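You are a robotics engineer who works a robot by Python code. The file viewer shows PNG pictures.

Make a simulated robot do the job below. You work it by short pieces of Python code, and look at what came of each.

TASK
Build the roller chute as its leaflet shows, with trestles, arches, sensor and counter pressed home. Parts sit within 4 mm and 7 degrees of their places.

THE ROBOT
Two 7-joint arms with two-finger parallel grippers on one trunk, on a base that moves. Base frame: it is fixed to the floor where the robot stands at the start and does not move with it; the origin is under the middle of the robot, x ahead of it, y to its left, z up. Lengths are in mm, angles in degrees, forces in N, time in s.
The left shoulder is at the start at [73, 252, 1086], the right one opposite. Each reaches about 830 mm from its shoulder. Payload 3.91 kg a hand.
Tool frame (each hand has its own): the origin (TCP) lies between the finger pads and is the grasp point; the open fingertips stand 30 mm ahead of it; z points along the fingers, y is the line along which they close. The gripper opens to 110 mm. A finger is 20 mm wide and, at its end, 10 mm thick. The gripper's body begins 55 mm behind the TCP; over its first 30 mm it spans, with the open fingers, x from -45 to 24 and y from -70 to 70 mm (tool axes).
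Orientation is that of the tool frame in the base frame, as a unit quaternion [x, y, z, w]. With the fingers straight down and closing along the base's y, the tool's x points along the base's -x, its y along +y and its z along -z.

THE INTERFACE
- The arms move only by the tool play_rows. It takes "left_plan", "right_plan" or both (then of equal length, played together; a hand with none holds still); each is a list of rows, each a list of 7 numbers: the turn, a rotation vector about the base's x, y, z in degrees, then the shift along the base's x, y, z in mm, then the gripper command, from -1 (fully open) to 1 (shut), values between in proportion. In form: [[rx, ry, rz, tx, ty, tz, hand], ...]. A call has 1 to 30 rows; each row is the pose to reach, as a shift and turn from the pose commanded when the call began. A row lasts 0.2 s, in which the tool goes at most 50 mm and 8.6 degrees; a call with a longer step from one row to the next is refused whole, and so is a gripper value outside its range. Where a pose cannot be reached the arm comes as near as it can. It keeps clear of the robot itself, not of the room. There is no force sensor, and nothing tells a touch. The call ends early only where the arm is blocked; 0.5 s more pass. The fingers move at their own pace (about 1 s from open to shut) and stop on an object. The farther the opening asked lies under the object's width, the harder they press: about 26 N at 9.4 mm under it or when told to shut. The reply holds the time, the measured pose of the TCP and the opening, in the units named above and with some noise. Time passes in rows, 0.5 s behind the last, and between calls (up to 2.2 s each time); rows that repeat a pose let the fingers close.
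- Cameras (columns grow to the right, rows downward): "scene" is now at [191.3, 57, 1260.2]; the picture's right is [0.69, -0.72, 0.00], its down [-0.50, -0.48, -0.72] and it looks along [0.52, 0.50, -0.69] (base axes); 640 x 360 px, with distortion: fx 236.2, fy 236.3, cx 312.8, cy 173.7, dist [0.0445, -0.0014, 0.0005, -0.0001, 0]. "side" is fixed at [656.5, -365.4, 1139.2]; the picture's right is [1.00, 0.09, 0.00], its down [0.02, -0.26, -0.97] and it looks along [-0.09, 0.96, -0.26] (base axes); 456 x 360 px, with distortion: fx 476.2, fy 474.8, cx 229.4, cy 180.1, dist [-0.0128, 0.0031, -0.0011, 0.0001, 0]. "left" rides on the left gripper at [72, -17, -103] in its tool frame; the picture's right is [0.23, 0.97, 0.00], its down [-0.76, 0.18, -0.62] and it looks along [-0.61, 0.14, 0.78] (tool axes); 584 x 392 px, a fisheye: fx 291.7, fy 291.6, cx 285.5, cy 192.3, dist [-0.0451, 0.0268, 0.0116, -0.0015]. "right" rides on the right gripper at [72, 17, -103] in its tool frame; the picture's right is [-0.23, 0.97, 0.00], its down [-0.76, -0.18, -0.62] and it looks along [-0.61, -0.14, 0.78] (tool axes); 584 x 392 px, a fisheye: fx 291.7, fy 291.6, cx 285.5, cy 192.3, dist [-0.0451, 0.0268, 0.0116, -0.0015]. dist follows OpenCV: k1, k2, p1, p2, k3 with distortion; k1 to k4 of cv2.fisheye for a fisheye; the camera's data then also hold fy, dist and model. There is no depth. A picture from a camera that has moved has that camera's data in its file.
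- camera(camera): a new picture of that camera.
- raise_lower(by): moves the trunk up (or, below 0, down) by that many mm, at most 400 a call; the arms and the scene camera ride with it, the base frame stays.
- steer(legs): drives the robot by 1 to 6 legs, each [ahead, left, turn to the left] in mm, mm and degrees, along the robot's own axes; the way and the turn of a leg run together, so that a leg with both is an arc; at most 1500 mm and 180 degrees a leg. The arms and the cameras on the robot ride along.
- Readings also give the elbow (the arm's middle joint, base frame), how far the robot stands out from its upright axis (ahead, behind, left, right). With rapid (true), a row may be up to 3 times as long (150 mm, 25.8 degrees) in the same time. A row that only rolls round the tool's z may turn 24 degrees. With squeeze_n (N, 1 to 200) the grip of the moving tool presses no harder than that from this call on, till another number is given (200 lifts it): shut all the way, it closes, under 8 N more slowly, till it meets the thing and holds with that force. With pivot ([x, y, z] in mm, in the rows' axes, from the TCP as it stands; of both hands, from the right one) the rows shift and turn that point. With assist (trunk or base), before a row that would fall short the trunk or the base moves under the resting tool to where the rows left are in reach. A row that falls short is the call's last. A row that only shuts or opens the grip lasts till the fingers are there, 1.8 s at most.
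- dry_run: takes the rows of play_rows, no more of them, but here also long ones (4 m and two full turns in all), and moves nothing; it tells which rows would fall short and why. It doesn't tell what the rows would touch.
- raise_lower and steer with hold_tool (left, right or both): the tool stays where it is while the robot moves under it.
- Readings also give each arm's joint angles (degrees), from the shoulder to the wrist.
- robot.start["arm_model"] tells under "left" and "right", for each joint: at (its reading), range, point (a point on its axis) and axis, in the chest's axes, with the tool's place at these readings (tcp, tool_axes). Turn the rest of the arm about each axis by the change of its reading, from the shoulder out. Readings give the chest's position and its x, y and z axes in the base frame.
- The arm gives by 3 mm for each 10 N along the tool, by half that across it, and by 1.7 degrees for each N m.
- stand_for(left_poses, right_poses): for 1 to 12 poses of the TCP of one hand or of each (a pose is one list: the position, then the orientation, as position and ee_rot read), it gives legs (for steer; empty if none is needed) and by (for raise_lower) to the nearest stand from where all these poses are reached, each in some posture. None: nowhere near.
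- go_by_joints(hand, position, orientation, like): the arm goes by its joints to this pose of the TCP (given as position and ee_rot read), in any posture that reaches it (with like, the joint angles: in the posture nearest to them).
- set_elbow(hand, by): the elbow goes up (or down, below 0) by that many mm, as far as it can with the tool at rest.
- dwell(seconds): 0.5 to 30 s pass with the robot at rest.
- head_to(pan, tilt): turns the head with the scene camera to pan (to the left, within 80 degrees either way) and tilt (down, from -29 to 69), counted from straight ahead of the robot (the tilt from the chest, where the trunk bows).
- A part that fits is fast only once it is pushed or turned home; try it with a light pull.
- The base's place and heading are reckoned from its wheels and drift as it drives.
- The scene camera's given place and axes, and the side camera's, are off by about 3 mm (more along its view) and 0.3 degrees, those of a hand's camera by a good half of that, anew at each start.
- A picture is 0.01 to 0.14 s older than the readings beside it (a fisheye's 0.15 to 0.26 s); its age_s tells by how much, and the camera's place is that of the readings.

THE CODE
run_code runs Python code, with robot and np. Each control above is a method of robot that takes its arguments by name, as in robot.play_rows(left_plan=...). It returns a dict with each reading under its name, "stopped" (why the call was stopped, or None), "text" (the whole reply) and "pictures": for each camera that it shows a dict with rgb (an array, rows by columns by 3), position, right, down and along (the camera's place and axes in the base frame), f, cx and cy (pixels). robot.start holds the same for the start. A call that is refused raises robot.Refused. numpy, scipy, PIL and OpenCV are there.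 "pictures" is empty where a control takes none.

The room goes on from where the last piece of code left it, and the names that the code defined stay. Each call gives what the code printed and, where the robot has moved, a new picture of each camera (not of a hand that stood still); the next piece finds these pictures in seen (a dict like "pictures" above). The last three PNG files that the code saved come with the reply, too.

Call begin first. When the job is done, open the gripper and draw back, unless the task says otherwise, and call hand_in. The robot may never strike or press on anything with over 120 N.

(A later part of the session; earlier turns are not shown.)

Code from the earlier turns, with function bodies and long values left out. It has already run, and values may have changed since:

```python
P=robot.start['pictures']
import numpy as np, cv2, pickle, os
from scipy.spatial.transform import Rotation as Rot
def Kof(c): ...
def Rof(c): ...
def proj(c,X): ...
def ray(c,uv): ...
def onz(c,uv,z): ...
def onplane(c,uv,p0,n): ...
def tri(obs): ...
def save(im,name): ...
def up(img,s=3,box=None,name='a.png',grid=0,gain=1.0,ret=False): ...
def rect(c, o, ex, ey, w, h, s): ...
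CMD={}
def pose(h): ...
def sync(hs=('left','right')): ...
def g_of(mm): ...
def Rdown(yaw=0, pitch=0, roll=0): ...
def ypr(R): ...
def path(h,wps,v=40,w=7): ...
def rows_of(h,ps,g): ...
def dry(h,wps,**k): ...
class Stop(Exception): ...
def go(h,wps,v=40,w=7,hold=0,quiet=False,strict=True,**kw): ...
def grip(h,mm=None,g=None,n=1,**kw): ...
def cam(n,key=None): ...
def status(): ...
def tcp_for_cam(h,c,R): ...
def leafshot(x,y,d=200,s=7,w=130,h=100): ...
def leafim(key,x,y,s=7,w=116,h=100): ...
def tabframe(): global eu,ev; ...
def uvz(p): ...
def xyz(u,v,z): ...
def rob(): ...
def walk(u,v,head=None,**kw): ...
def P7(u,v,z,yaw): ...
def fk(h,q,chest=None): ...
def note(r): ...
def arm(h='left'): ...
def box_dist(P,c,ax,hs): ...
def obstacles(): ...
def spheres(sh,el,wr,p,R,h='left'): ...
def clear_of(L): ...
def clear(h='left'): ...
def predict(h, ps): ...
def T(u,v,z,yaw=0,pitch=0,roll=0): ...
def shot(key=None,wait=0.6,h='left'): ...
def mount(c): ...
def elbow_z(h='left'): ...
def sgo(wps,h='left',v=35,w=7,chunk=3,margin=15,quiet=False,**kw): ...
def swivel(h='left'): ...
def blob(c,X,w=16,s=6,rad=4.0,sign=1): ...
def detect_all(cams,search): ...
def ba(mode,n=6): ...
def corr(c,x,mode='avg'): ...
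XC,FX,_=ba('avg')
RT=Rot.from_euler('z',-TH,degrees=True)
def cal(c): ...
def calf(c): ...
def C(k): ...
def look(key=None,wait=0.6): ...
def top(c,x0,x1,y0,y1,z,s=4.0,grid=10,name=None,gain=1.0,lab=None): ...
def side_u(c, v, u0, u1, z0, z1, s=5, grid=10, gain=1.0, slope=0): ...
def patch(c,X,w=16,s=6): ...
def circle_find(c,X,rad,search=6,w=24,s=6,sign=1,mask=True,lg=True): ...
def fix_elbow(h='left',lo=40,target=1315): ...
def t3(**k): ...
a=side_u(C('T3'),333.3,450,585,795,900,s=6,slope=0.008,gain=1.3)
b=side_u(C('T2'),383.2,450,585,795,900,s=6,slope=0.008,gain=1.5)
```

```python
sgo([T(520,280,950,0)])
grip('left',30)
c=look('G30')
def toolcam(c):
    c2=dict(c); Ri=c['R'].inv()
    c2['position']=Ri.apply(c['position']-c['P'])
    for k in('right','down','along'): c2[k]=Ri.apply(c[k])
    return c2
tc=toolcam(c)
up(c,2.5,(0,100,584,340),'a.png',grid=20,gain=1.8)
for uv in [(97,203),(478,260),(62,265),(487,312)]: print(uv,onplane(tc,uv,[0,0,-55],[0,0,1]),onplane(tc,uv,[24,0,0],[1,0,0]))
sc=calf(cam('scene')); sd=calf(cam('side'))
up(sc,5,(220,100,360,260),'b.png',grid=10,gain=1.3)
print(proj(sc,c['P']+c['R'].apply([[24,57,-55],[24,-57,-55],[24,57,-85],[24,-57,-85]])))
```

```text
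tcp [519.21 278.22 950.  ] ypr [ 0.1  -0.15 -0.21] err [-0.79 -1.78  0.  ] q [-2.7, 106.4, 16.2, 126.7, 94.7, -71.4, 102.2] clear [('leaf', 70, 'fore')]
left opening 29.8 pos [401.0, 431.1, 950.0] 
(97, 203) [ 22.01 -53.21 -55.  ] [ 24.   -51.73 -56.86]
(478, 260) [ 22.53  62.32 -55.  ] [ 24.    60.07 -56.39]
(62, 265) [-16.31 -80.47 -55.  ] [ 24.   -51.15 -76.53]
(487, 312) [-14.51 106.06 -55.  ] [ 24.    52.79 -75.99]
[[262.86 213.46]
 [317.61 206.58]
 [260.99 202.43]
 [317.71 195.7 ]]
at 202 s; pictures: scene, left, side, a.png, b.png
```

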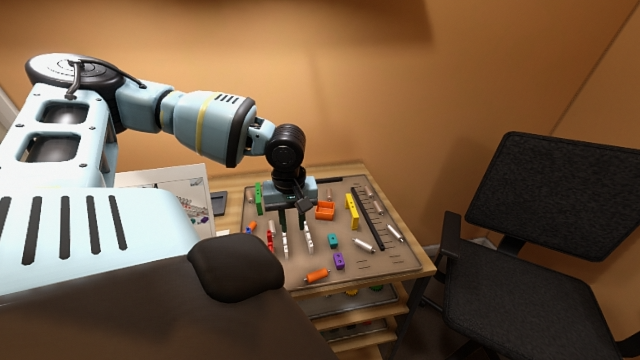

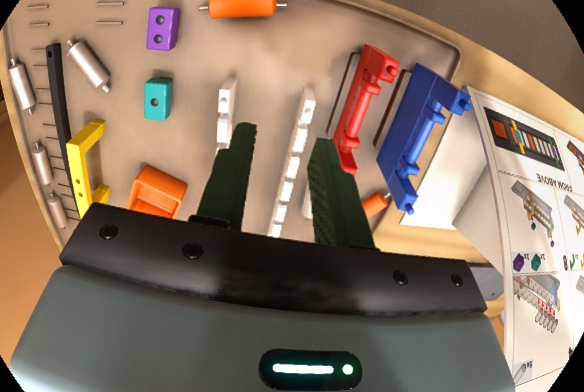

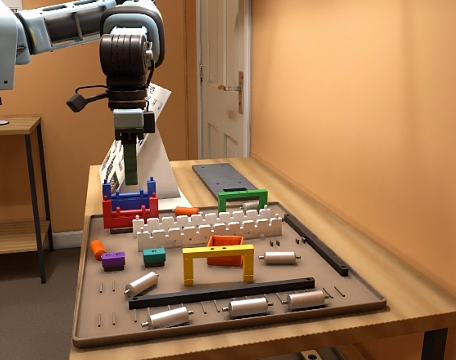

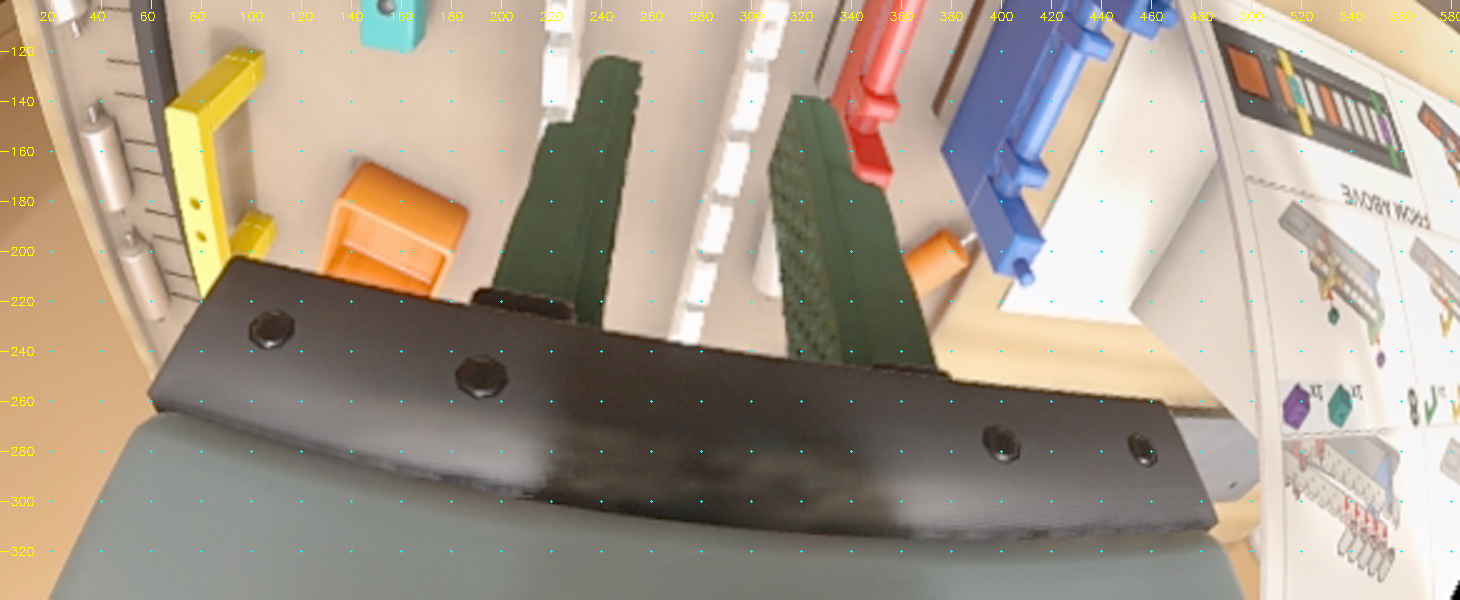

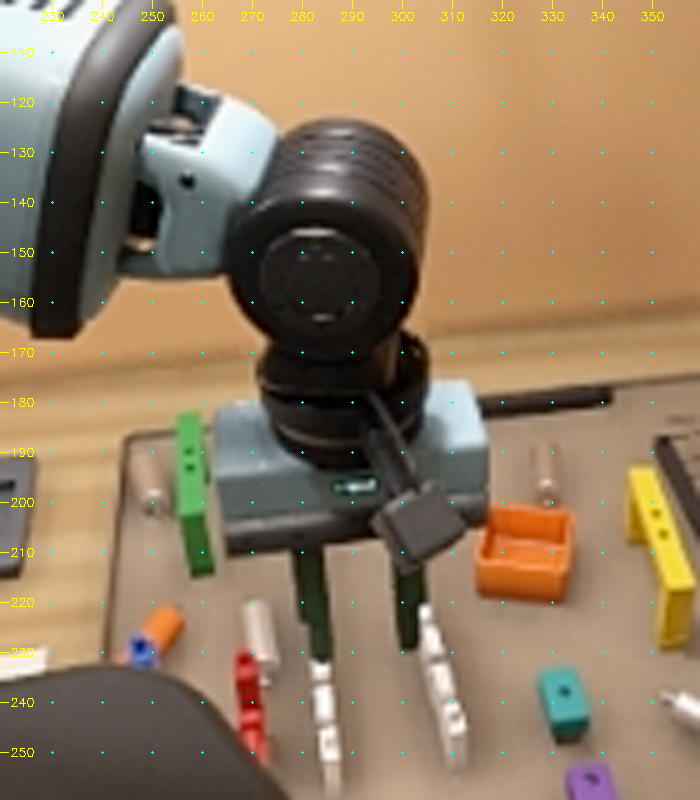

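```python
lib5=r'''
from scipy.optimize import least_squares
def bx(x0,x1,y0,y1,z0,z1): return (np.array([x0,y0,z0],float),np.array([x1,y1,z1],float))
def box_edges(b):
    lo,hi=b; E=[]
    for a in range(3):
        o=[i for i in range(3) if i!=a]
        for s in(lo,hi):
            for t in(lo,hi):
                p=np.zeros(3);p[o[0]]=s[o[0]];p[o[1]]=t[o[1]];q=p.copy();p[a]=lo[a];q[a]=hi[a];E.append((p,q))
    return E
def extrude(prof,y0,y1):
    E=[];n=len(prof)
    for i in range(n):
        (a,b),(c,d)=prof[i],prof[(i+1)%n]
        for y in(y0,y1): E.append((np.array([a,y,b],float),np.array([c,y,d],float)))
        E.append((np.array([a,y0,b],float),np.array([a,y1,b],float)))
    return E
def model(edges=(),boxes=(),cyls=(),circles=()): return dict(edges=list(edges),boxes=list(boxes),cyls=[(np.array(a,float),np.array(b,float),r) for a,b,r in cyls],circles=[(np.array(a,float),np.array(n,float),r) for a,n,r in circles])
def basis(n):
    n=n/np.linalg.norm(n); a=np.cross(n,[0,0,1.] if abs(n[2])<.9 else [1.,0,0]); a/=np.linalg.norm(a); return a,np.cross(n,a)
def samples(m,cam_o,step=2.0):
    P=[];D=[]
    def seg(p,q):
        L=np.linalg.norm(q-p); n=max(1,int((L-1.5)/step))
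        if L<2.5: return
        for t in (np.arange(n)+.5)/n: P.append(p+(q-p)*(0.75/L+t*(1-1.5/L))); D.append((q-p)/L)
    def circ(c,n,r):
        a,b=basis(n); k=max(10,int(6.28*r/step*1.5))
        for t in np.arange(k)*2*np.pi/k: P.append(c+r*(a*np.cos(t)+b*np.sin(t))); D.append(b*np.cos(t)-a*np.sin(t))
    for p,q in m['edges']: seg(p,q)
    for p,q,r in m['cyls']:
        ax=(q-p)/np.linalg.norm(q-p); w=cam_o-p; w=w-ax*(w@ax); d=np.linalg.norm(w)
        if d>r*1.05:
            w/=d; s=np.cross(ax,w); ca=r/d; sa=np.sqrt(1-ca*ca)
            for sg in(1,-1): o=r*(w*ca+sg*s*sa); seg(p+o,q+o)
        circ(p,ax,r);circ(q,ax,r)
    for c,n,r in m['circles']: circ(c,n,r)
    return np.array(P),np.array(D)
def blocked(m,o,P,sh=0.25):
    V=P-o; out=np.zeros(len(P),bool); V=np.where(np.abs(V)<1e-9,1e-9,V)
    for lo,hi in m['boxes']:
        t1=(lo+sh-o)/V; t2=(hi-sh-o)/V; tn=np.minimum(t1,t2).max(1); tf=np.maximum(t1,t2).min(1)
        out|=(tn<tf)&(tn<1)&(tf>0)
    for p,q,r in m['cyls']:
        L=np.linalg.norm(q-p); ax=(q-p)/L; oo=o-p; oa=oo@ax; va=V@ax; va=np.where(np.abs(va)<1e-9,1e-9,va); op=oo-ax*oa; vp=V-va[:,None]*ax
        A=(vp*vp).sum(1)+1e-12; B=vp@op; Cc=op@op-(r-sh)**2; ds=B*B-A*Cc; sq=np.sqrt(np.maximum(ds,0))
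        ta=(sh-oa)/va; tb=(L-sh-oa)/va
        tn=np.maximum((-B-sq)/A,np.minimum(ta,tb)); tf=np.minimum((-B+sq)/A,np.maximum(ta,tb))
        out|=(ds>0)&(tn<tf)&(tn<1)&(tf>0)
    return out
def fingers(op,pad=0.0):
    B=[];E=[]
    for s in(1,-1):
        y0=s*(op/2-pad*.3);y1=s*(op/2+FT+pad);y2=s*(op/2+15+pad)
        b=bx(-10-pad,10+pad,min(y0,y1),max(y0,y1),5,30+pad);B.append(b);E+=box_edges(b)
        B.append(bx(-11-pad,11+pad,min(y0,y2),max(y0,y2),-56,6+pad))
    if pad: B.append(bx(-45,26,-72,72,-100,-52))
    return model(E,B)
FT=10
def Pose(u,v,z,yaw=0,rx=0,ry=0): return (np.array([u,v,z],float),Rot.from_euler('ZYX',[yaw,ry,rx],degrees=True))
def pmul(A,B): return (A[0]+A[1].apply(B[0]),A[1]*B[1])
def pinv(A): Ri=A[1].inv(); return (-Ri.apply(A[0]),Ri)
def pstr(A): e=A[1].as_euler('ZYX',degrees=True); return 'p %s yaw %.2f ry %.2f rx %.2f'%(np.round(A[0],2),e[0],e[1],e[2])
def tool(c): return (c['P'],c['R'])
def visible(c,m,pose,occ=(),step=2.0,own=True):
    o=pose[1].inv().apply(c['position']-pose[0]); P,D=samples(m,o,step)
    ok=~blocked(m,o,P); W=pose[1].apply(P)+pose[0]
    occ=list(occ)
    if own and 'open' in c: occ.append((fingers(c['open'],1.5),tool(c)))
    for m2,p2 in occ:
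        Ri=p2[1].inv(); ok&=~blocked(m2,Ri.apply(c['position']-p2[0]),Ri.apply(W-p2[0]))
    uv=proj(c,W); H,Wd=c['rgb'].shape[:2]
    ok&=(uv[:,0]>5)&(uv[:,0]<Wd-6)&(uv[:,1]>3)&(uv[:,1]<H-4)
    return P[ok],D[ok]
def overlay(c,items,box=None,s=4,name=None,gain=1.0,occ=(),hide=True,own=True,pad=15):
    pts=[]
    for i,(m,pose) in enumerate(items):
        if hide: P,D=visible(c,m,pose,list(occ)+[it for j,it in enumerate(items) if j!=i],1.0,own)
        else: P,D=samples(m,pose[1].inv().apply(c['position']-pose[0]),1.0)
        pts.append(proj(c,pose[1].apply(P)+pose[0]) if len(P) else np.zeros((0,2)))
    H,W=c['rgb'].shape[:2]
    if box is None:
        A=np.vstack(pts); box=(max(0,A[:,0].min()-pad),max(0,A[:,1].min()-pad),min(W,A[:,0].max()+pad),min(H,A[:,1].max()+pad))
    box=[int(b) for b in box]; im=up(c,s,box,gain=gain,ret=True).copy()
    cols=[(0,255,0),(255,255,0),(0,255,255),(255,0,255),(255,255,255)]
    for i,uv in enumerate(pts):
        for x,y in (uv-box[:2]+.5)*s-.5:
            if 0<=x<im.shape[1]-1 and 0<=y<im.shape[0]-1: im[int(round(y)),int(round(x))]=cols[i%5]; im[int(round(y)),int(round(x))-1]=cols[i%5]
    if name: save(im,name)
    return im
def edge_search(c,uv,nrm,rng,thr):
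    if '_f' not in c: c['_f']=cv2.GaussianBlur(np.sqrt(c['rgb'].astype(np.float32)+8)*16,(0,0),0.6)
    t=np.arange(-rng-1,rng+1.01,0.25); tg=np.c_[-nrm[:,1],nrm[:,0]]; prof=0
    for k in(-1,0,1):
        X=(uv[:,None,:]+nrm[:,None,:]*t[None,:,None]+k*tg[:,None,:]).astype(np.float32)
        prof=prof+cv2.remap(c['_f'],X[...,0],X[...,1],cv2.INTER_CUBIC,borderMode=cv2.BORDER_REPLICATE)/3
    g=np.linalg.norm(prof[:,4:]-prof[:,:-4],axis=2); tt=t[2:-2]
    pk=(g[:,1:-1]>=g[:,:-2])&(g[:,1:-1]>g[:,2:]); sc=np.where(pk,g[:,1:-1]*np.exp(-(tt[1:-1]/(rng*0.9))**2/2),0)
    i=sc.argmax(1)+1; r=np.arange(len(uv)); a,b,d=g[r,i-1],g[r,i],g[r,i+1]
    off=tt[i]+0.25*np.clip(0.5*(a-d)/np.minimum(a-2*b+d,-1e-6),-1,1)
    return off,np.where((sc.max(1)>0)&(b>thr),np.minimum(b/25,1),0)
def fit(cams,m,pose,sig=(5,5,5,3,3,3),occ=(),rngs=(5,3,2,1.5),thr=6,step=2.0,verbose=True,own=True):
    # sig: prior widths along/about the object's own axes (mm, deg); tiny = fixed
    if isinstance(cams,dict): cams=[cams]
    sig=np.maximum(np.array(sig,float),1e-3); x=np.zeros(6)
    def mk(x): return pmul(pose,(x[:3],Rot.from_rotvec(np.radians(x[3:]))))
    for rng in rngs:
        cur=mk(x); data=[]
        for c in cams:
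            P,D=visible(c,m,cur,occ,step,own)
            if len(P)<3: continue
            uv=proj(c,cur[1].apply(P)+cur[0]); d=proj(c,cur[1].apply(P+D*.2)+cur[0])-uv; L=np.linalg.norm(d,axis=1); d/=L[:,None]+1e-9; n=np.c_[-d[:,1],d[:,0]]
            off,w=edge_search(c,uv,n,rng,thr); w=w*np.minimum(L/.2*step/3,1); k=w>0.02
            data.append((c,P[k],n[k],(uv+n*off[:,None])[k],np.sqrt(w[k])))
        def raw(x):
            p=mk(x); return np.concatenate([((proj(c,p[1].apply(P)+p[0])-t)*n).sum(1) for c,P,n,t,w in data])
        W=np.concatenate([d[4] for d in data]); fs=max(0.5,rng/4)
        def res(x):
            r=raw(x); return np.r_[W*np.sign(r)*fs*np.sqrt(np.log1p((r/fs)**2)),1.2*x/sig]
        s=least_squares(res,x,x_scale=np.minimum(sig,1)); x=s.x
    r=raw(x); out=mk(x); sd=np.sqrt(np.diag(np.linalg.inv(s.jac.T@s.jac)))*1.2
    if verbose: print('fit',pstr(out),'| n',len(r),'med %.2f'%np.median(np.abs(r)),'dx',np.round(x,2),'sd',np.round(sd,2))
    return out
def trestle(hb):
    hp=hb+34; hd=hb+18
    prof=[(-53,0),(53,0),(53,hp),(37,hp),(37,hb),(28,hb),(28,hd),(21,hd),(21,hb),(-21,hb),(-21,hd),(-28,hd),(-28,hb),(-37,hb),(-37,hp),(-53,hp)]
    B=[bx(-53,53,-6,6,0,hb)]+[bx(a,b,-6,6,0,h) for a,b,h in[(-53,-37,hp),(37,53,hp),(-28,-21,hd),(21,28,hd)]]
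    cy=[((-37,0,hb+RODH),(37,0,hb+RODH),RODR)]+[((s*46,0,hp),(s*46,0,hp+9),2.6) for s in(1,-1)]
    return model(extrude(prof,-6,6),B,cy)
RODH=8;RODR=4.5
'''
open('lib5.py','w').write(lib5); exec(lib5)
MR,MB=trestle(20),trestle(41)
cs=[C(k) for k in('T0','T1','T2','T3','G30')]
pr=Pose(517,339.4,812.7,0.5); pb=Pose(516.6,389.2,812.7,0.4)
pr=fit(cs,MR,pr,(3,3,3,0,0,2),[(MB,pb)]); pb=fit(cs,MB,pb,(3,3,3,0,0,2),[(MR,pr)])
overlay(cs[2],[(MR,pr),(MB,pb)],s=5,name='a.png',gain=1.2);overlay(cs[1],[(MR,pr),(MB,pb)],s=5,name='b.png',gain=1.2)
overlay(cs[4],[(fingers(29.8),tool(cs[4]))],s=7,name='c.png',gain=1.6,own=False);
```

```text
fit p [516.9  339.09 812.8 ] yaw 0.13 ry -0.00 rx -0.00 | n 1880 med 0.53 dx [-0.1  -0.3   0.1  -0.   -0.   -0.37] sd [0.08 0.08 0.16 0.   0.   0.11]
fit p [516.67 389.3  813.05] yaw 0.21 ry -0.00 rx -0.00 | n 1855 med 0.44 dx [ 0.07  0.1   0.35 -0.   -0.   -0.19] sd [0.08 0.12 0.19 0.   0.   0.12]
at 202 s; pictures: a.png, b.png, c.png
```

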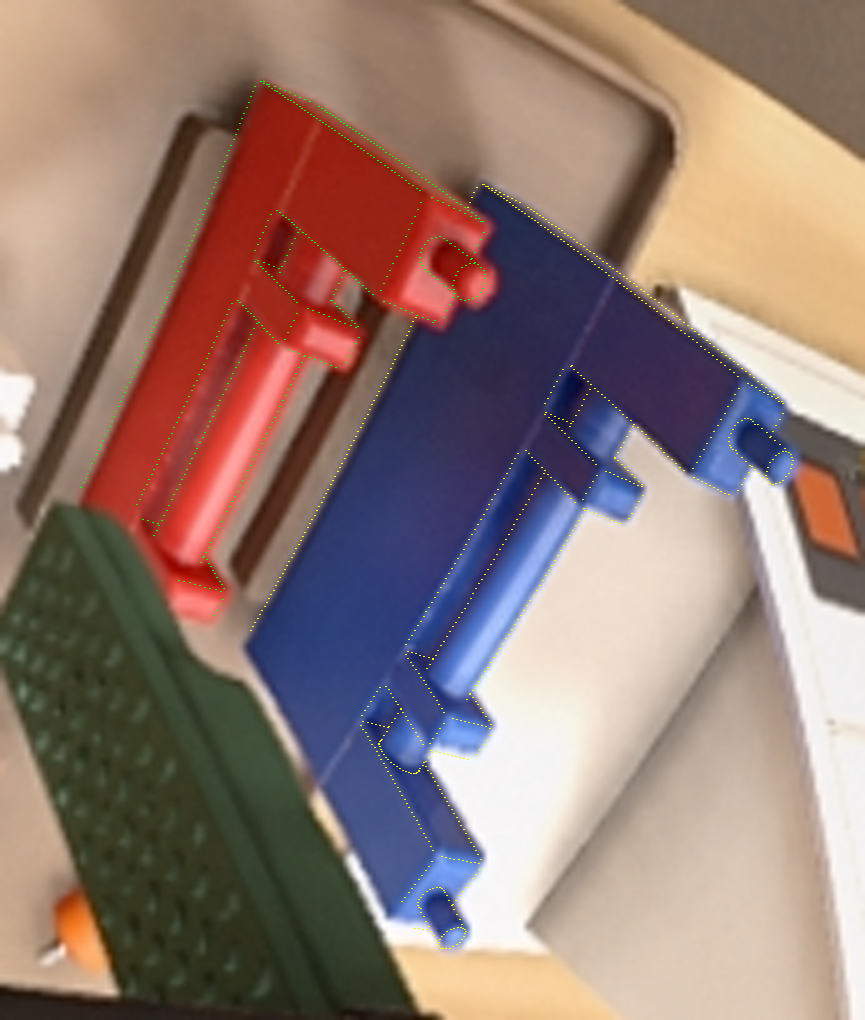

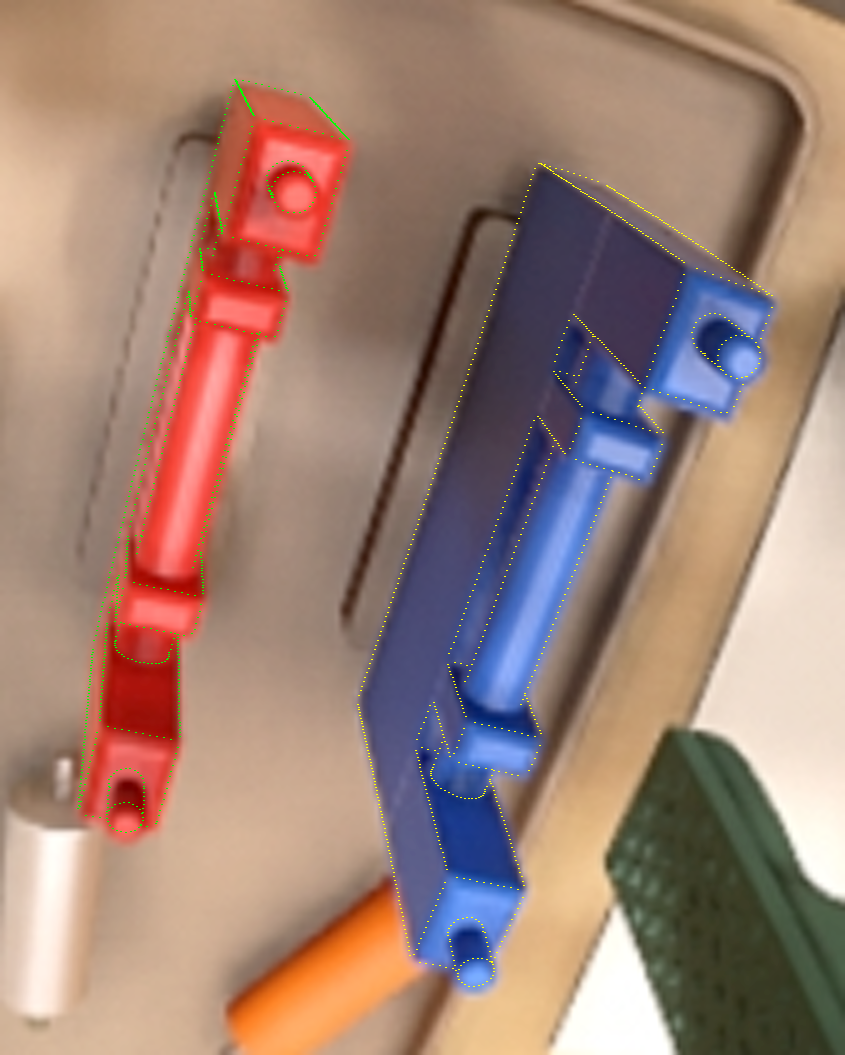

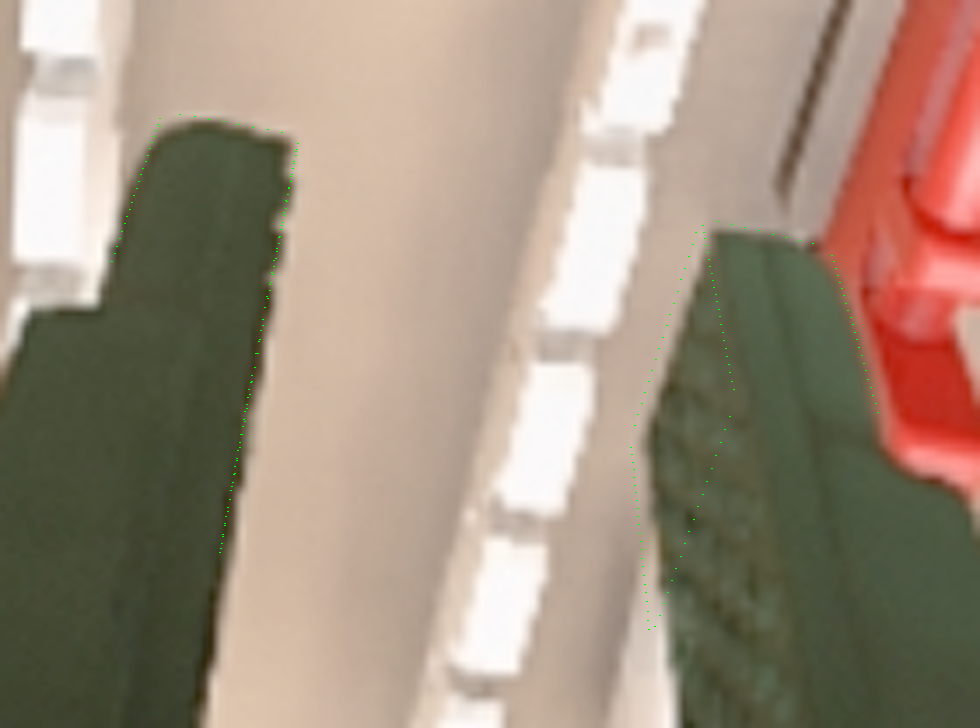

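```python
lib6=r'''
RTi=RT.inv()
BIAS=[np.zeros(3),Rot.identity()]
def D(u,v,z,yaw=0,pitch=0,roll=0): return (np.array([u,v,z],float),Rdown(yaw,pitch,roll))
def cmdT(): return (RT.apply(CMD['left'][0]),RT*CMD['left'][1])
def tocmd(A): return (RTi.apply(A[0]-BIAS[0]),RTi*BIAS[1].inv()*A[1])
def aim(): A=cmdT(); return (A[0]+BIAS[0],BIAS[1]*A[1])
def tstr(A): return 'p %s ypr %s'%(np.round(A[0],2),np.round(ypr(A[1]),2))
def rebias(c,k=1.0):
    A=cmdT(); BIAS[0]=BIAS[0]+k*((c['P']-A[0])-BIAS[0]); d=(c['R']*A[1].inv()*BIAS[1].inv()).as_rotvec(); BIAS[1]=Rot.from_rotvec(k*d)*BIAS[1]
def mv(A,v=15,w=5,hold=0,**kw):
    go('left',[tocmd(A)],v=v,w=w,hold=hold,quiet=True,**kw)
def rel(du=0,dv=0,dz=0,v=10,**kw):
    A=aim(); mv((A[0]+[du,dv,dz],A[1]),v=v,**kw)
def travel(*As,v=35,**kw): sgo([tocmd(A) for A in As],v=v,chunk=2,**kw)
def dev(c): A=aim(); return c['P']-A[0],np.degrees((c['R']*A[1].inv()).as_rotvec())
def lk(key=None,wait=0.7,say=True):
    c=look(key,wait)
    if say: d=dev(c); print('  tool',tstr(tool(c)),'dev',d[0],d[1],'open',c['open'])
    return c
def settle(A,key=None,n=2,tol=0.6,v=15):
    for i in range(n+1):
        mv(A,v=v); c=lk(key,say=False); d=dev(c)
        if (np.abs(d[0]).max()<tol and np.abs(d[1]).max()<0.25) or i==n: rebias(c,0.5); break
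        rebias(c,0.9)
    print('  settled',tstr(tool(c)),'dev',d[0],d[1],'n',i); return c
'''
open('lib6.py','w').write(lib6); exec(lib6)
Dside=P['side']
grip('left',28)
travel(D(517,339,935,0.1))
c=settle(D(517,339,905,0.1),'R0')
pr=fit(c,MR,pr,(3,3,0.5,0,0,2),[(MB,pb)])
c=settle(D(pr[0][0],pr[0][1],885,0.1),'R1')
pr=fit(c,MR,pr,(3,3,0.5,0,0,2),[(MB,pb)])
print(clear())
overlay(c,[(MR,pr),(MB,pb)],s=4,name='a.png',gain=1.2);
```

```text
left opening 27.8 pos [401.0, 431.1, 949.9] 
  elbow 1234 -> 1313 swivel 71 -> 53 
tcp [516.46 336.87 934.6 ] ypr [ 0.44  0.11 -0.02] err [-0.54 -2.13 -0.4 ] q [19.2, 120.4, -19.3, 133.4, 97.7, -51.6, 97.5] clear [('leaf', 32, 'finger'), ('stan', 54, 'finger')]
  settled p [515.5  339.2  905.11] ypr [-0.04  0.01  0.01] dev [-1.5   0.2   0.11] [ 0.01 -0.01 -0.14] n 2
fit p [516.66 339.71 812.73] yaw 0.13 ry 0.00 rx -0.00 | n 457 med 0.39 dx [-0.24  0.61 -0.07 -0.    0.    0.  ] sd [0.19 0.08 0.38 0.   0.   0.12]
  settled p [516.28 340.08 884.46] ypr [-0.01  0.01 -0.01] dev [-0.38  0.38 -0.54] [-0.01 -0.01 -0.11] n 0
fit p [517.11 339.1  812.57] yaw 0.17 ry 0.00 rx -0.00 | n 396 med 0.38 dx [ 0.45 -0.61 -0.16 -0.    0.    0.04] sd [0.19 0.07 0.36 0.   0.   0.12]
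{'lamp': (132, 'elbow'), 'leaflet': (23, 'body'), 'stand': (32, 'finger'), 'wall': (330, 'elbow')}
at 210 s; pictures: scene, left, side, a.png
```

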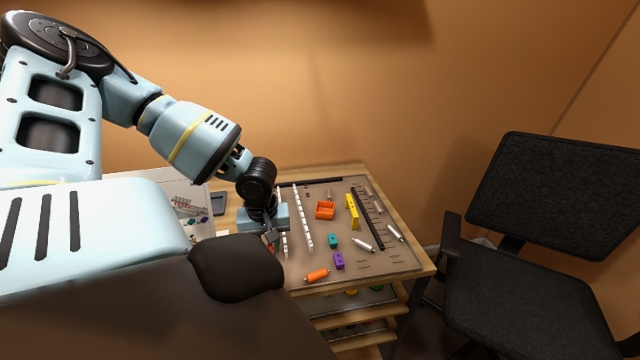

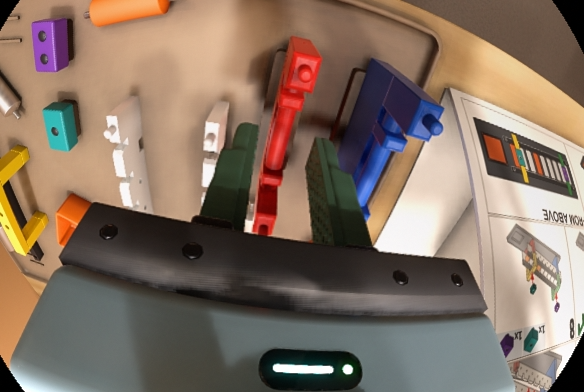

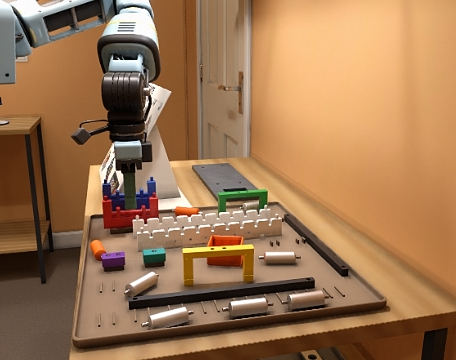

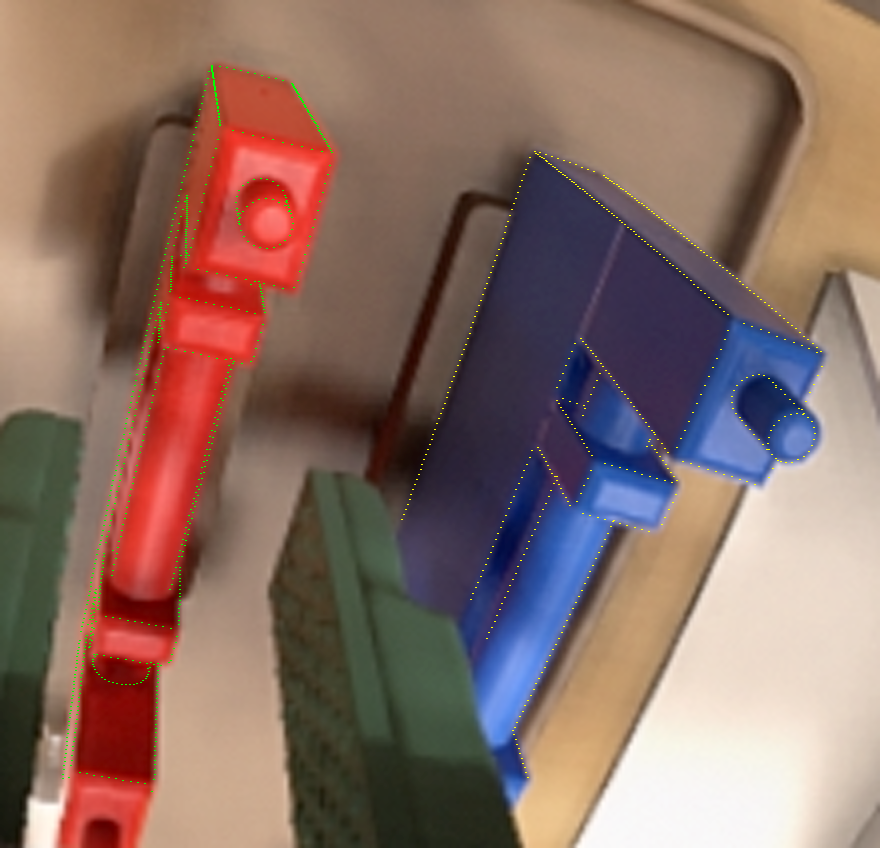

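```python
c=settle(D(516.9,339.2,850,0.15),'R2',n=1,v=10)
p2=fit(c,MR,pr,(3,3,0.5,0,0,2),[(MB,pb)]); print('rel',p2[0]-c['P'])
grip('left',g=1,n=2)
c=lk('R3'); p3=fit(c,MR,p2,(2,2,1,1,1,2),[(MB,pb)])
rel(dz=6,v=3); c=lk('R4'); H0=pmul(pinv(tool(C('R3'))),p3); p4=fit(c,MR,pmul(tool(c),H0),(2,2,3,1,1,2),[(MB,pb)]); print(pstr(pmul(pinv(tool(c)),p4)), pstr(H0))
overlay(c,[(MR,p4)],s=4,name='a.png',gain=1.2);
```

```text
settled p [516.74 339.41 850.05] ypr [0.02 0.   0.  ] dev [-0.16  0.21  0.05] [ 0.   -0.   -0.13] n 0
fit p [517.21 340.01 813.03] yaw 0.27 ry 0.00 rx -0.00 | n 314 med 0.37 dx [ 0.1   0.91  0.46 -0.    0.    0.1 ] sd [0.16 0.08 0.37 0.   0.   0.12]
rel [  0.47   0.6  -37.02]
left opening 11.4 pos [378.9, 489.5, 850.6] 
  tool p [516.66 339.16 850.26] ypr [ 0.51  0.01 -0.03] dev [-0.16 -0.14  0.23] [-0.03 -0.01  0.43] open 11.4
fit p [516.84 339.7  813.92] yaw 0.53 ry 0.07 rx -0.20 | n 220 med 0.29 dx [-0.37 -0.31  0.89 -0.2   0.07  0.26] sd [0.32 0.15 0.59 0.2  0.32 0.22]
  tool p [517.52 339.97 855.22] ypr [ 0.41 -0.02 -0.01] dev [ 0.7   0.67 -0.81] [-0.01  0.02  0.32] open 11.4
fit p [517.59 340.32 819.78] yaw 0.31 ry -0.05 rx -0.16 | n 213 med 0.24 dx [-0.09 -0.2   0.9   0.02 -0.16 -0.12] sd [0.33 0.14 0.7  0.19 0.33 0.19]
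p [-0.09  0.36 35.44] yaw -179.90 ry 0.07 rx 179.85 p [-0.18  0.56 36.34] yaw 179.98 ry -0.08 rx 179.83
at 215 s; pictures: scene, left, side, a.png
```

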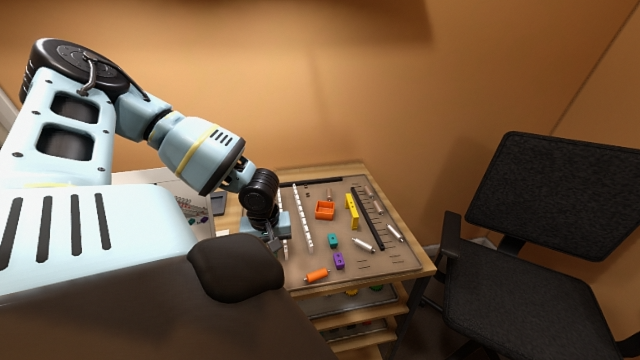

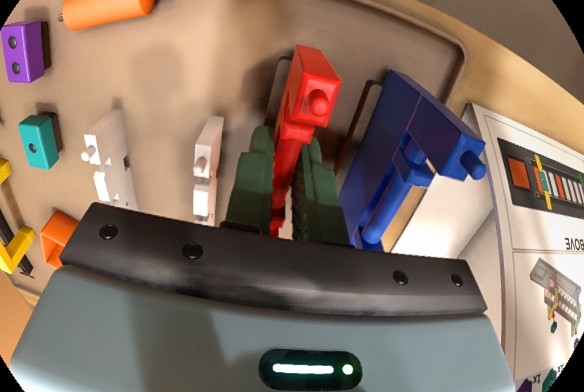

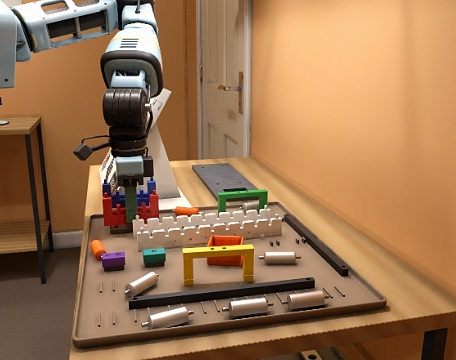

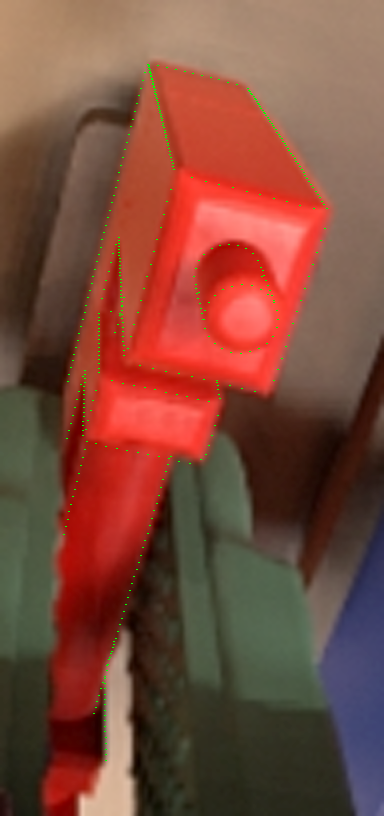

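```python
XC[1]-=0.3
HELD=(MR,(np.array([-0.1,0.1,37.2]),Rot.from_euler('ZYX',[180,0,180],degrees=True)))
def held(c): return (HELD[0],pmul(tool(c),HELD[1]))
rel(dz=14,v=5); travel(D(517,335,950,0),D(560,200,960,0))
c=lk('R5'); sd=calf(cam('side'))
save(side_u(sd,200,490,630,890,1000,s=7),'a.png')
p=fit(c,MR,held(c)[1],(2,2,0.3,1,1,2)); print(pstr(pmul(pinv(tool(c)),p)))
```

```text
tcp [560.16 198.98 959.7 ] ypr [-0.01  0.09 -0.13] err [-0.47 -2.29 -0.36] q [-13.6, 129.7, 17.4, 108.8, 113.9, -56.3, 91.1] clear [('leaf', 31, 'finger'), ('stan', 47, 'finger')]
  tool p [559.73 198.43 959.69] ypr [-0.01  0.07 -0.2 ] dev [-0.27 -1.57 -0.31] [-0.2  -0.07 -0.01] open 11.4
fit p [559.94 198.47 922.6 ] yaw -0.29 ry 0.02 rx -0.26 | n 218 med 0.25 dx [ 0.07  0.06  0.11 -0.06  0.09 -0.27] sd [0.26 0.12 0.26 0.17 0.26 0.17]
p [-0.17  0.16 37.09] yaw -179.73 ry -0.09 rx 179.94
at 221 s; pictures: scene, left, side, a.png
```

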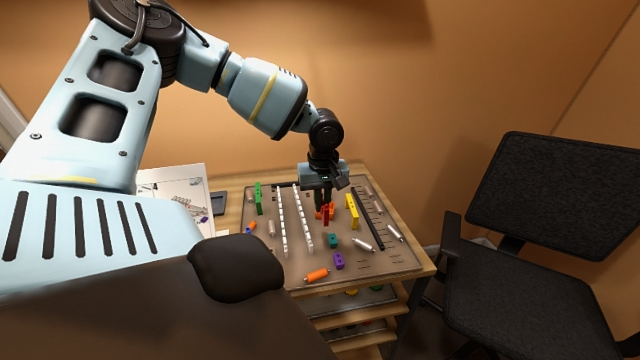

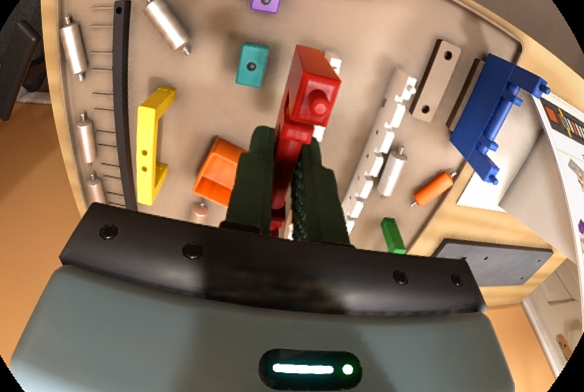

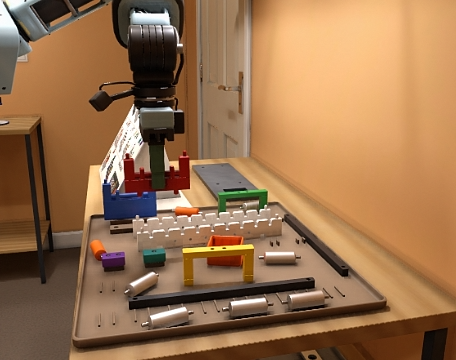

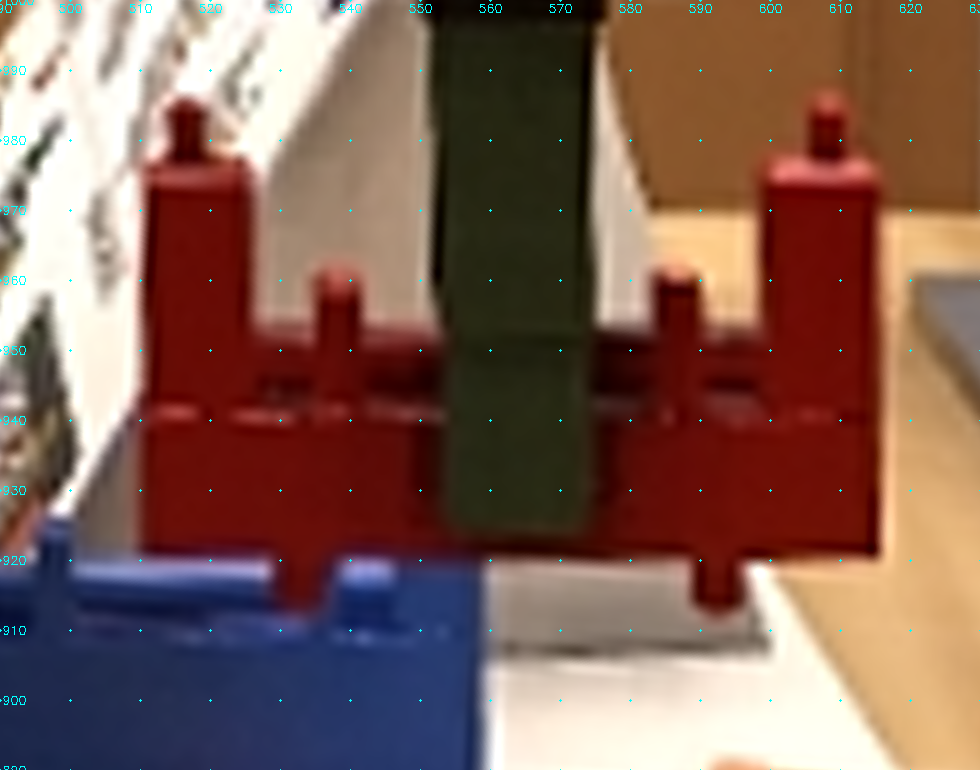

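```python
def plate(d):
    W,y0,y1,rw,r0,r1,hr,L=d
    E=[]; 
    def e(a,b): E.append((np.array(a,float),np.array(b,float)))
    for s in(1,-1): e((s*W,y0+6,0),(s*W,y1-6,0)); e((s*rw,r0,0),(s*rw,r1,0))
    for y in(y0,y1): e((-W+6,y,0),(W-6,y,0))
    for y in(r0,r1): e((-rw,y,0),(rw,y,0))
    return model(E,[bx(-W,W,y0,y1,-12,0)],circles=[((s*30,y,0),(0,0,1),hr) for s in(1,-1) for y in(0,L)])
def fit_shape(cams,mk,d0,poses,sig,occ=(),rng=2.5,it=3,step=2.0,dsig=2.0,thr=6):
    d=np.array(d0,float)
    for k in range(it):
        m=mk(d); poses=[fit(c,m,p,sig,occ,rngs=(rng,1.5),verbose=False,step=step,thr=thr) for c,p in zip(cams,poses)]
        rows=[];rhs=[];n_=len(d)
        for ci,(c,p) in enumerate(zip(cams,poses)):
            o=p[1].inv().apply(c['position']-p[0]); P,Dd=visible(c,m,p,occ,step)
            if len(P)<3: continue
            uv=proj(c,p[1].apply(P)+p[0]); t=proj(c,p[1].apply(P+Dd*.2)+p[0])-uv; t/=np.linalg.norm(t,axis=1)[:,None]; n=np.c_[-t[:,1],t[:,0]]
            off,w=edge_search(c,uv,n,rng,thr); w=np.sqrt(w/(1+(off/1.0)**2))
            P0,_=samples(m,o,step); idx=np.array([np.argmin(((P0-q)**2).sum(1)) for q in P]); J=np.zeros((len(P),n_+6*len(cams)))
            for j in range(n_):
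                d2=d.copy(); d2[j]+=1e-4; P1,_=samples(mk(d2),o,step)
                if len(P1)!=len(P0): d2[j]-=2e-4; P1,_=samples(mk(d2),o,step)
                J[:,j]=((proj(c,p[1].apply(P1[idx])+p[0])-uv)*n).sum(1)/(d2[j]-d[j])
            for j in range(6):
                x=np.zeros(6);x[j]=1e-3;p2=pmul(p,(x[:3],Rot.from_rotvec(np.radians(x[3:])))); J[:,n_+6*ci+j]=((proj(c,p2[1].apply(P)+p2[0])-uv)*n).sum(1)/1e-3
            rows.append(J*w[:,None]);rhs.append(off*w)
        pri=np.diag(1.2/np.maximum(np.r_[np.ones(n_)*dsig,np.tile(sig,len(cams))],1e-3))
        x=np.linalg.lstsq(np.vstack(rows+[pri]),np.concatenate(rhs+[np.zeros(len(pri))]),rcond=None)[0]
        d=d+x[:n_]; print(np.round(d,2))
        poses=[pmul(p,(x[n_+6*i:n_+6*i+3],Rot.from_rotvec(np.radians(x[n_+6*i+3:n_+6*i+6])))) for i,p in enumerate(poses)]
    return d,poses
cs=[C(f'P{i}') for i in range(6)]
PL=Pose(772.8,604.3,812.7,1.1)
dpl,ps=fit_shape(cs,plate,[58.5,-120,232,29.5,-110,-51,3.8,195],[PL]*6,(1.5,1.5,1.5,.3,.3,.5))
for p in ps: print(pstr(p))
MP=plate(dpl); overlay(cs[5],[(MP,ps[5])],s=3,name='a.png');overlay(cs[4],[(MP,ps[4])],s=3,name='b.png');
```

```text
[  58.29 -120.23  232.44   29.35 -109.66  -51.06    3.77  194.86]
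[  58.15 -120.43  232.3    29.37 -109.73  -51.11    3.77  194.73]
[  58.07 -120.56  232.24   29.36 -109.73  -51.13    3.77  194.7 ]
p [773.1  603.93 813.21] yaw 1.17 ry 0.15 rx -0.30
p [773.66 604.49 813.07] yaw 1.33 ry 0.01 rx -0.04
p [773.44 604.5  813.49] yaw 1.22 ry 0.19 rx -0.07
p [771.27 604.63 814.36] yaw 1.01 ry 0.32 rx -0.32
p [772.66 605.1  813.51] yaw 1.23 ry 0.55 rx -0.12
p [773.59 604.79 812.77] yaw 1.20 ry 0.07 rx -0.17
at 221 s; pictures: a.png, b.png
```

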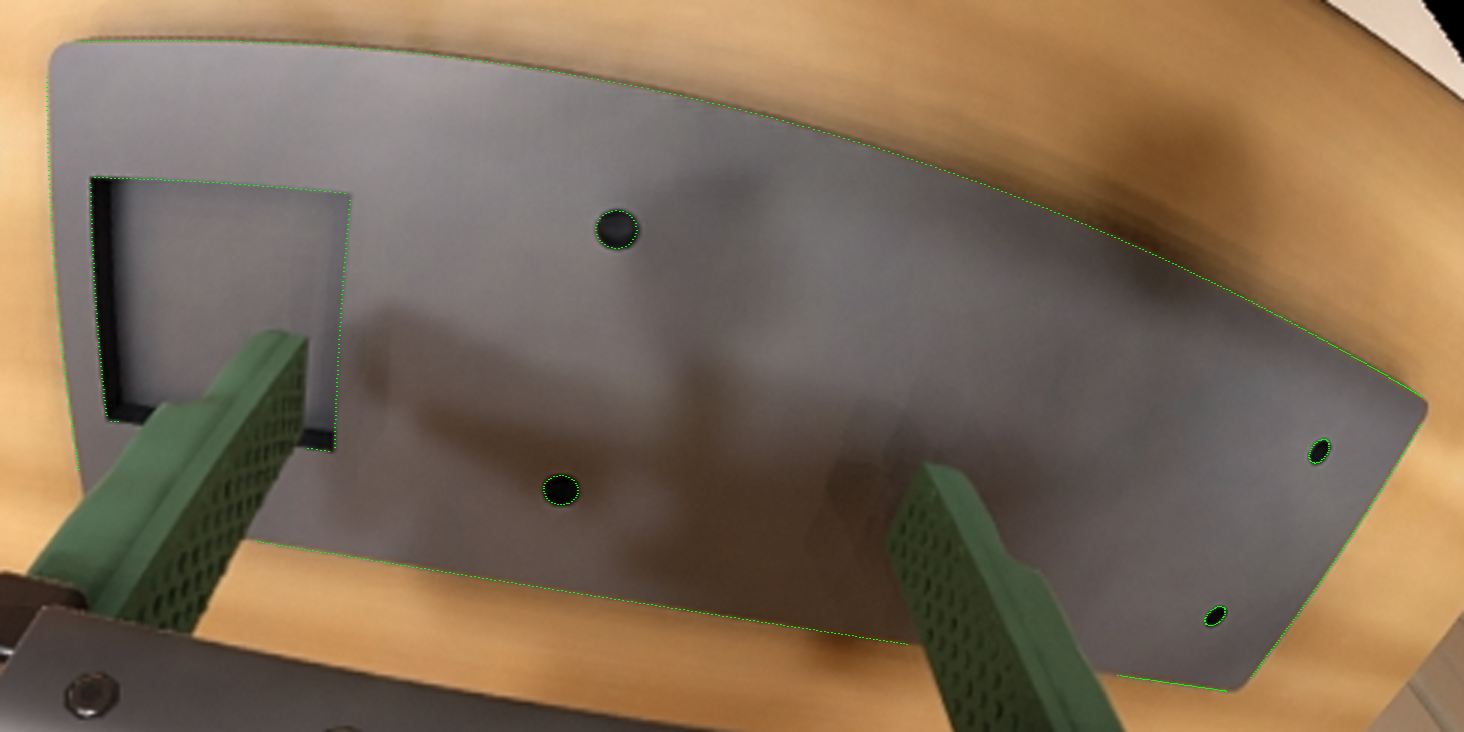

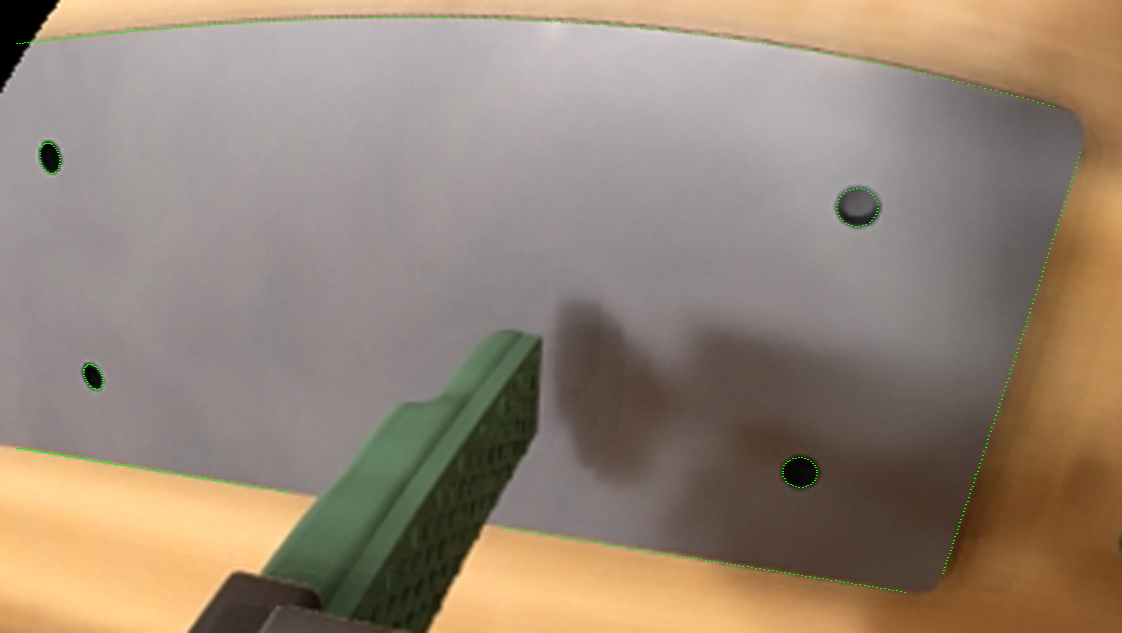

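```python
def stand(u,v):
    walk(u,v,rob()[1]); BIAS[0]=np.zeros(3); BIAS[1]=Rot.identity()
stand(124,401)
travel(D(773,340,955,1.2)); travel(D(773,470,930,1.2),D(773,604,895,1.2),v=30)
c=lk('R6')
PL=fit(c,MP,Pose(773.3,604.6,813,1.2),(6,6,1,.2,.2,1),[held(c)],rngs=(12,8,4,2,1.5))
overlay(c,[(MP,PL),held(c)],s=3,name='a.png');
```

```text
walk [[62.36598949876415, 115.62296484066096, 0]] None -> [121.55 403.17   0.  ] -41.2
tcp [771.07 341.13 956.2 ] ypr [ 1.49 -0.25 -0.07] err [-1.93  1.13  1.2 ] q [21.1, 111.2, -16.1, 108.2, 105.8, -65.4, 73.9] clear []
tcp [770.1  606.87 897.6 ] ypr [ 1.38 -0.13 -0.09] err [-2.9   2.87  2.6 ] q [54.1, 126.6, -82.5, 107.5, 118.2, -40.8, 31.8] clear [('lamp', 68, 'elbow'), ('leaf', 43, 'cam')]
  tool p [770.17 606.28 897.13] ypr [ 1.51 -0.29 -0.07] dev [-2.83  2.28  2.13] [-0.08  0.29  0.31] open 11.4
fit p [772.32 606.43 812.99] yaw 1.43 ry 0.00 rx -0.08 | n 543 med 0.15 dx [-0.94  1.85 -0.01 -0.08 -0.    0.23] sd [0.1  0.18 0.2  0.08 0.15 0.06]
at 231 s; pictures: scene, right, left, side, a.png
```

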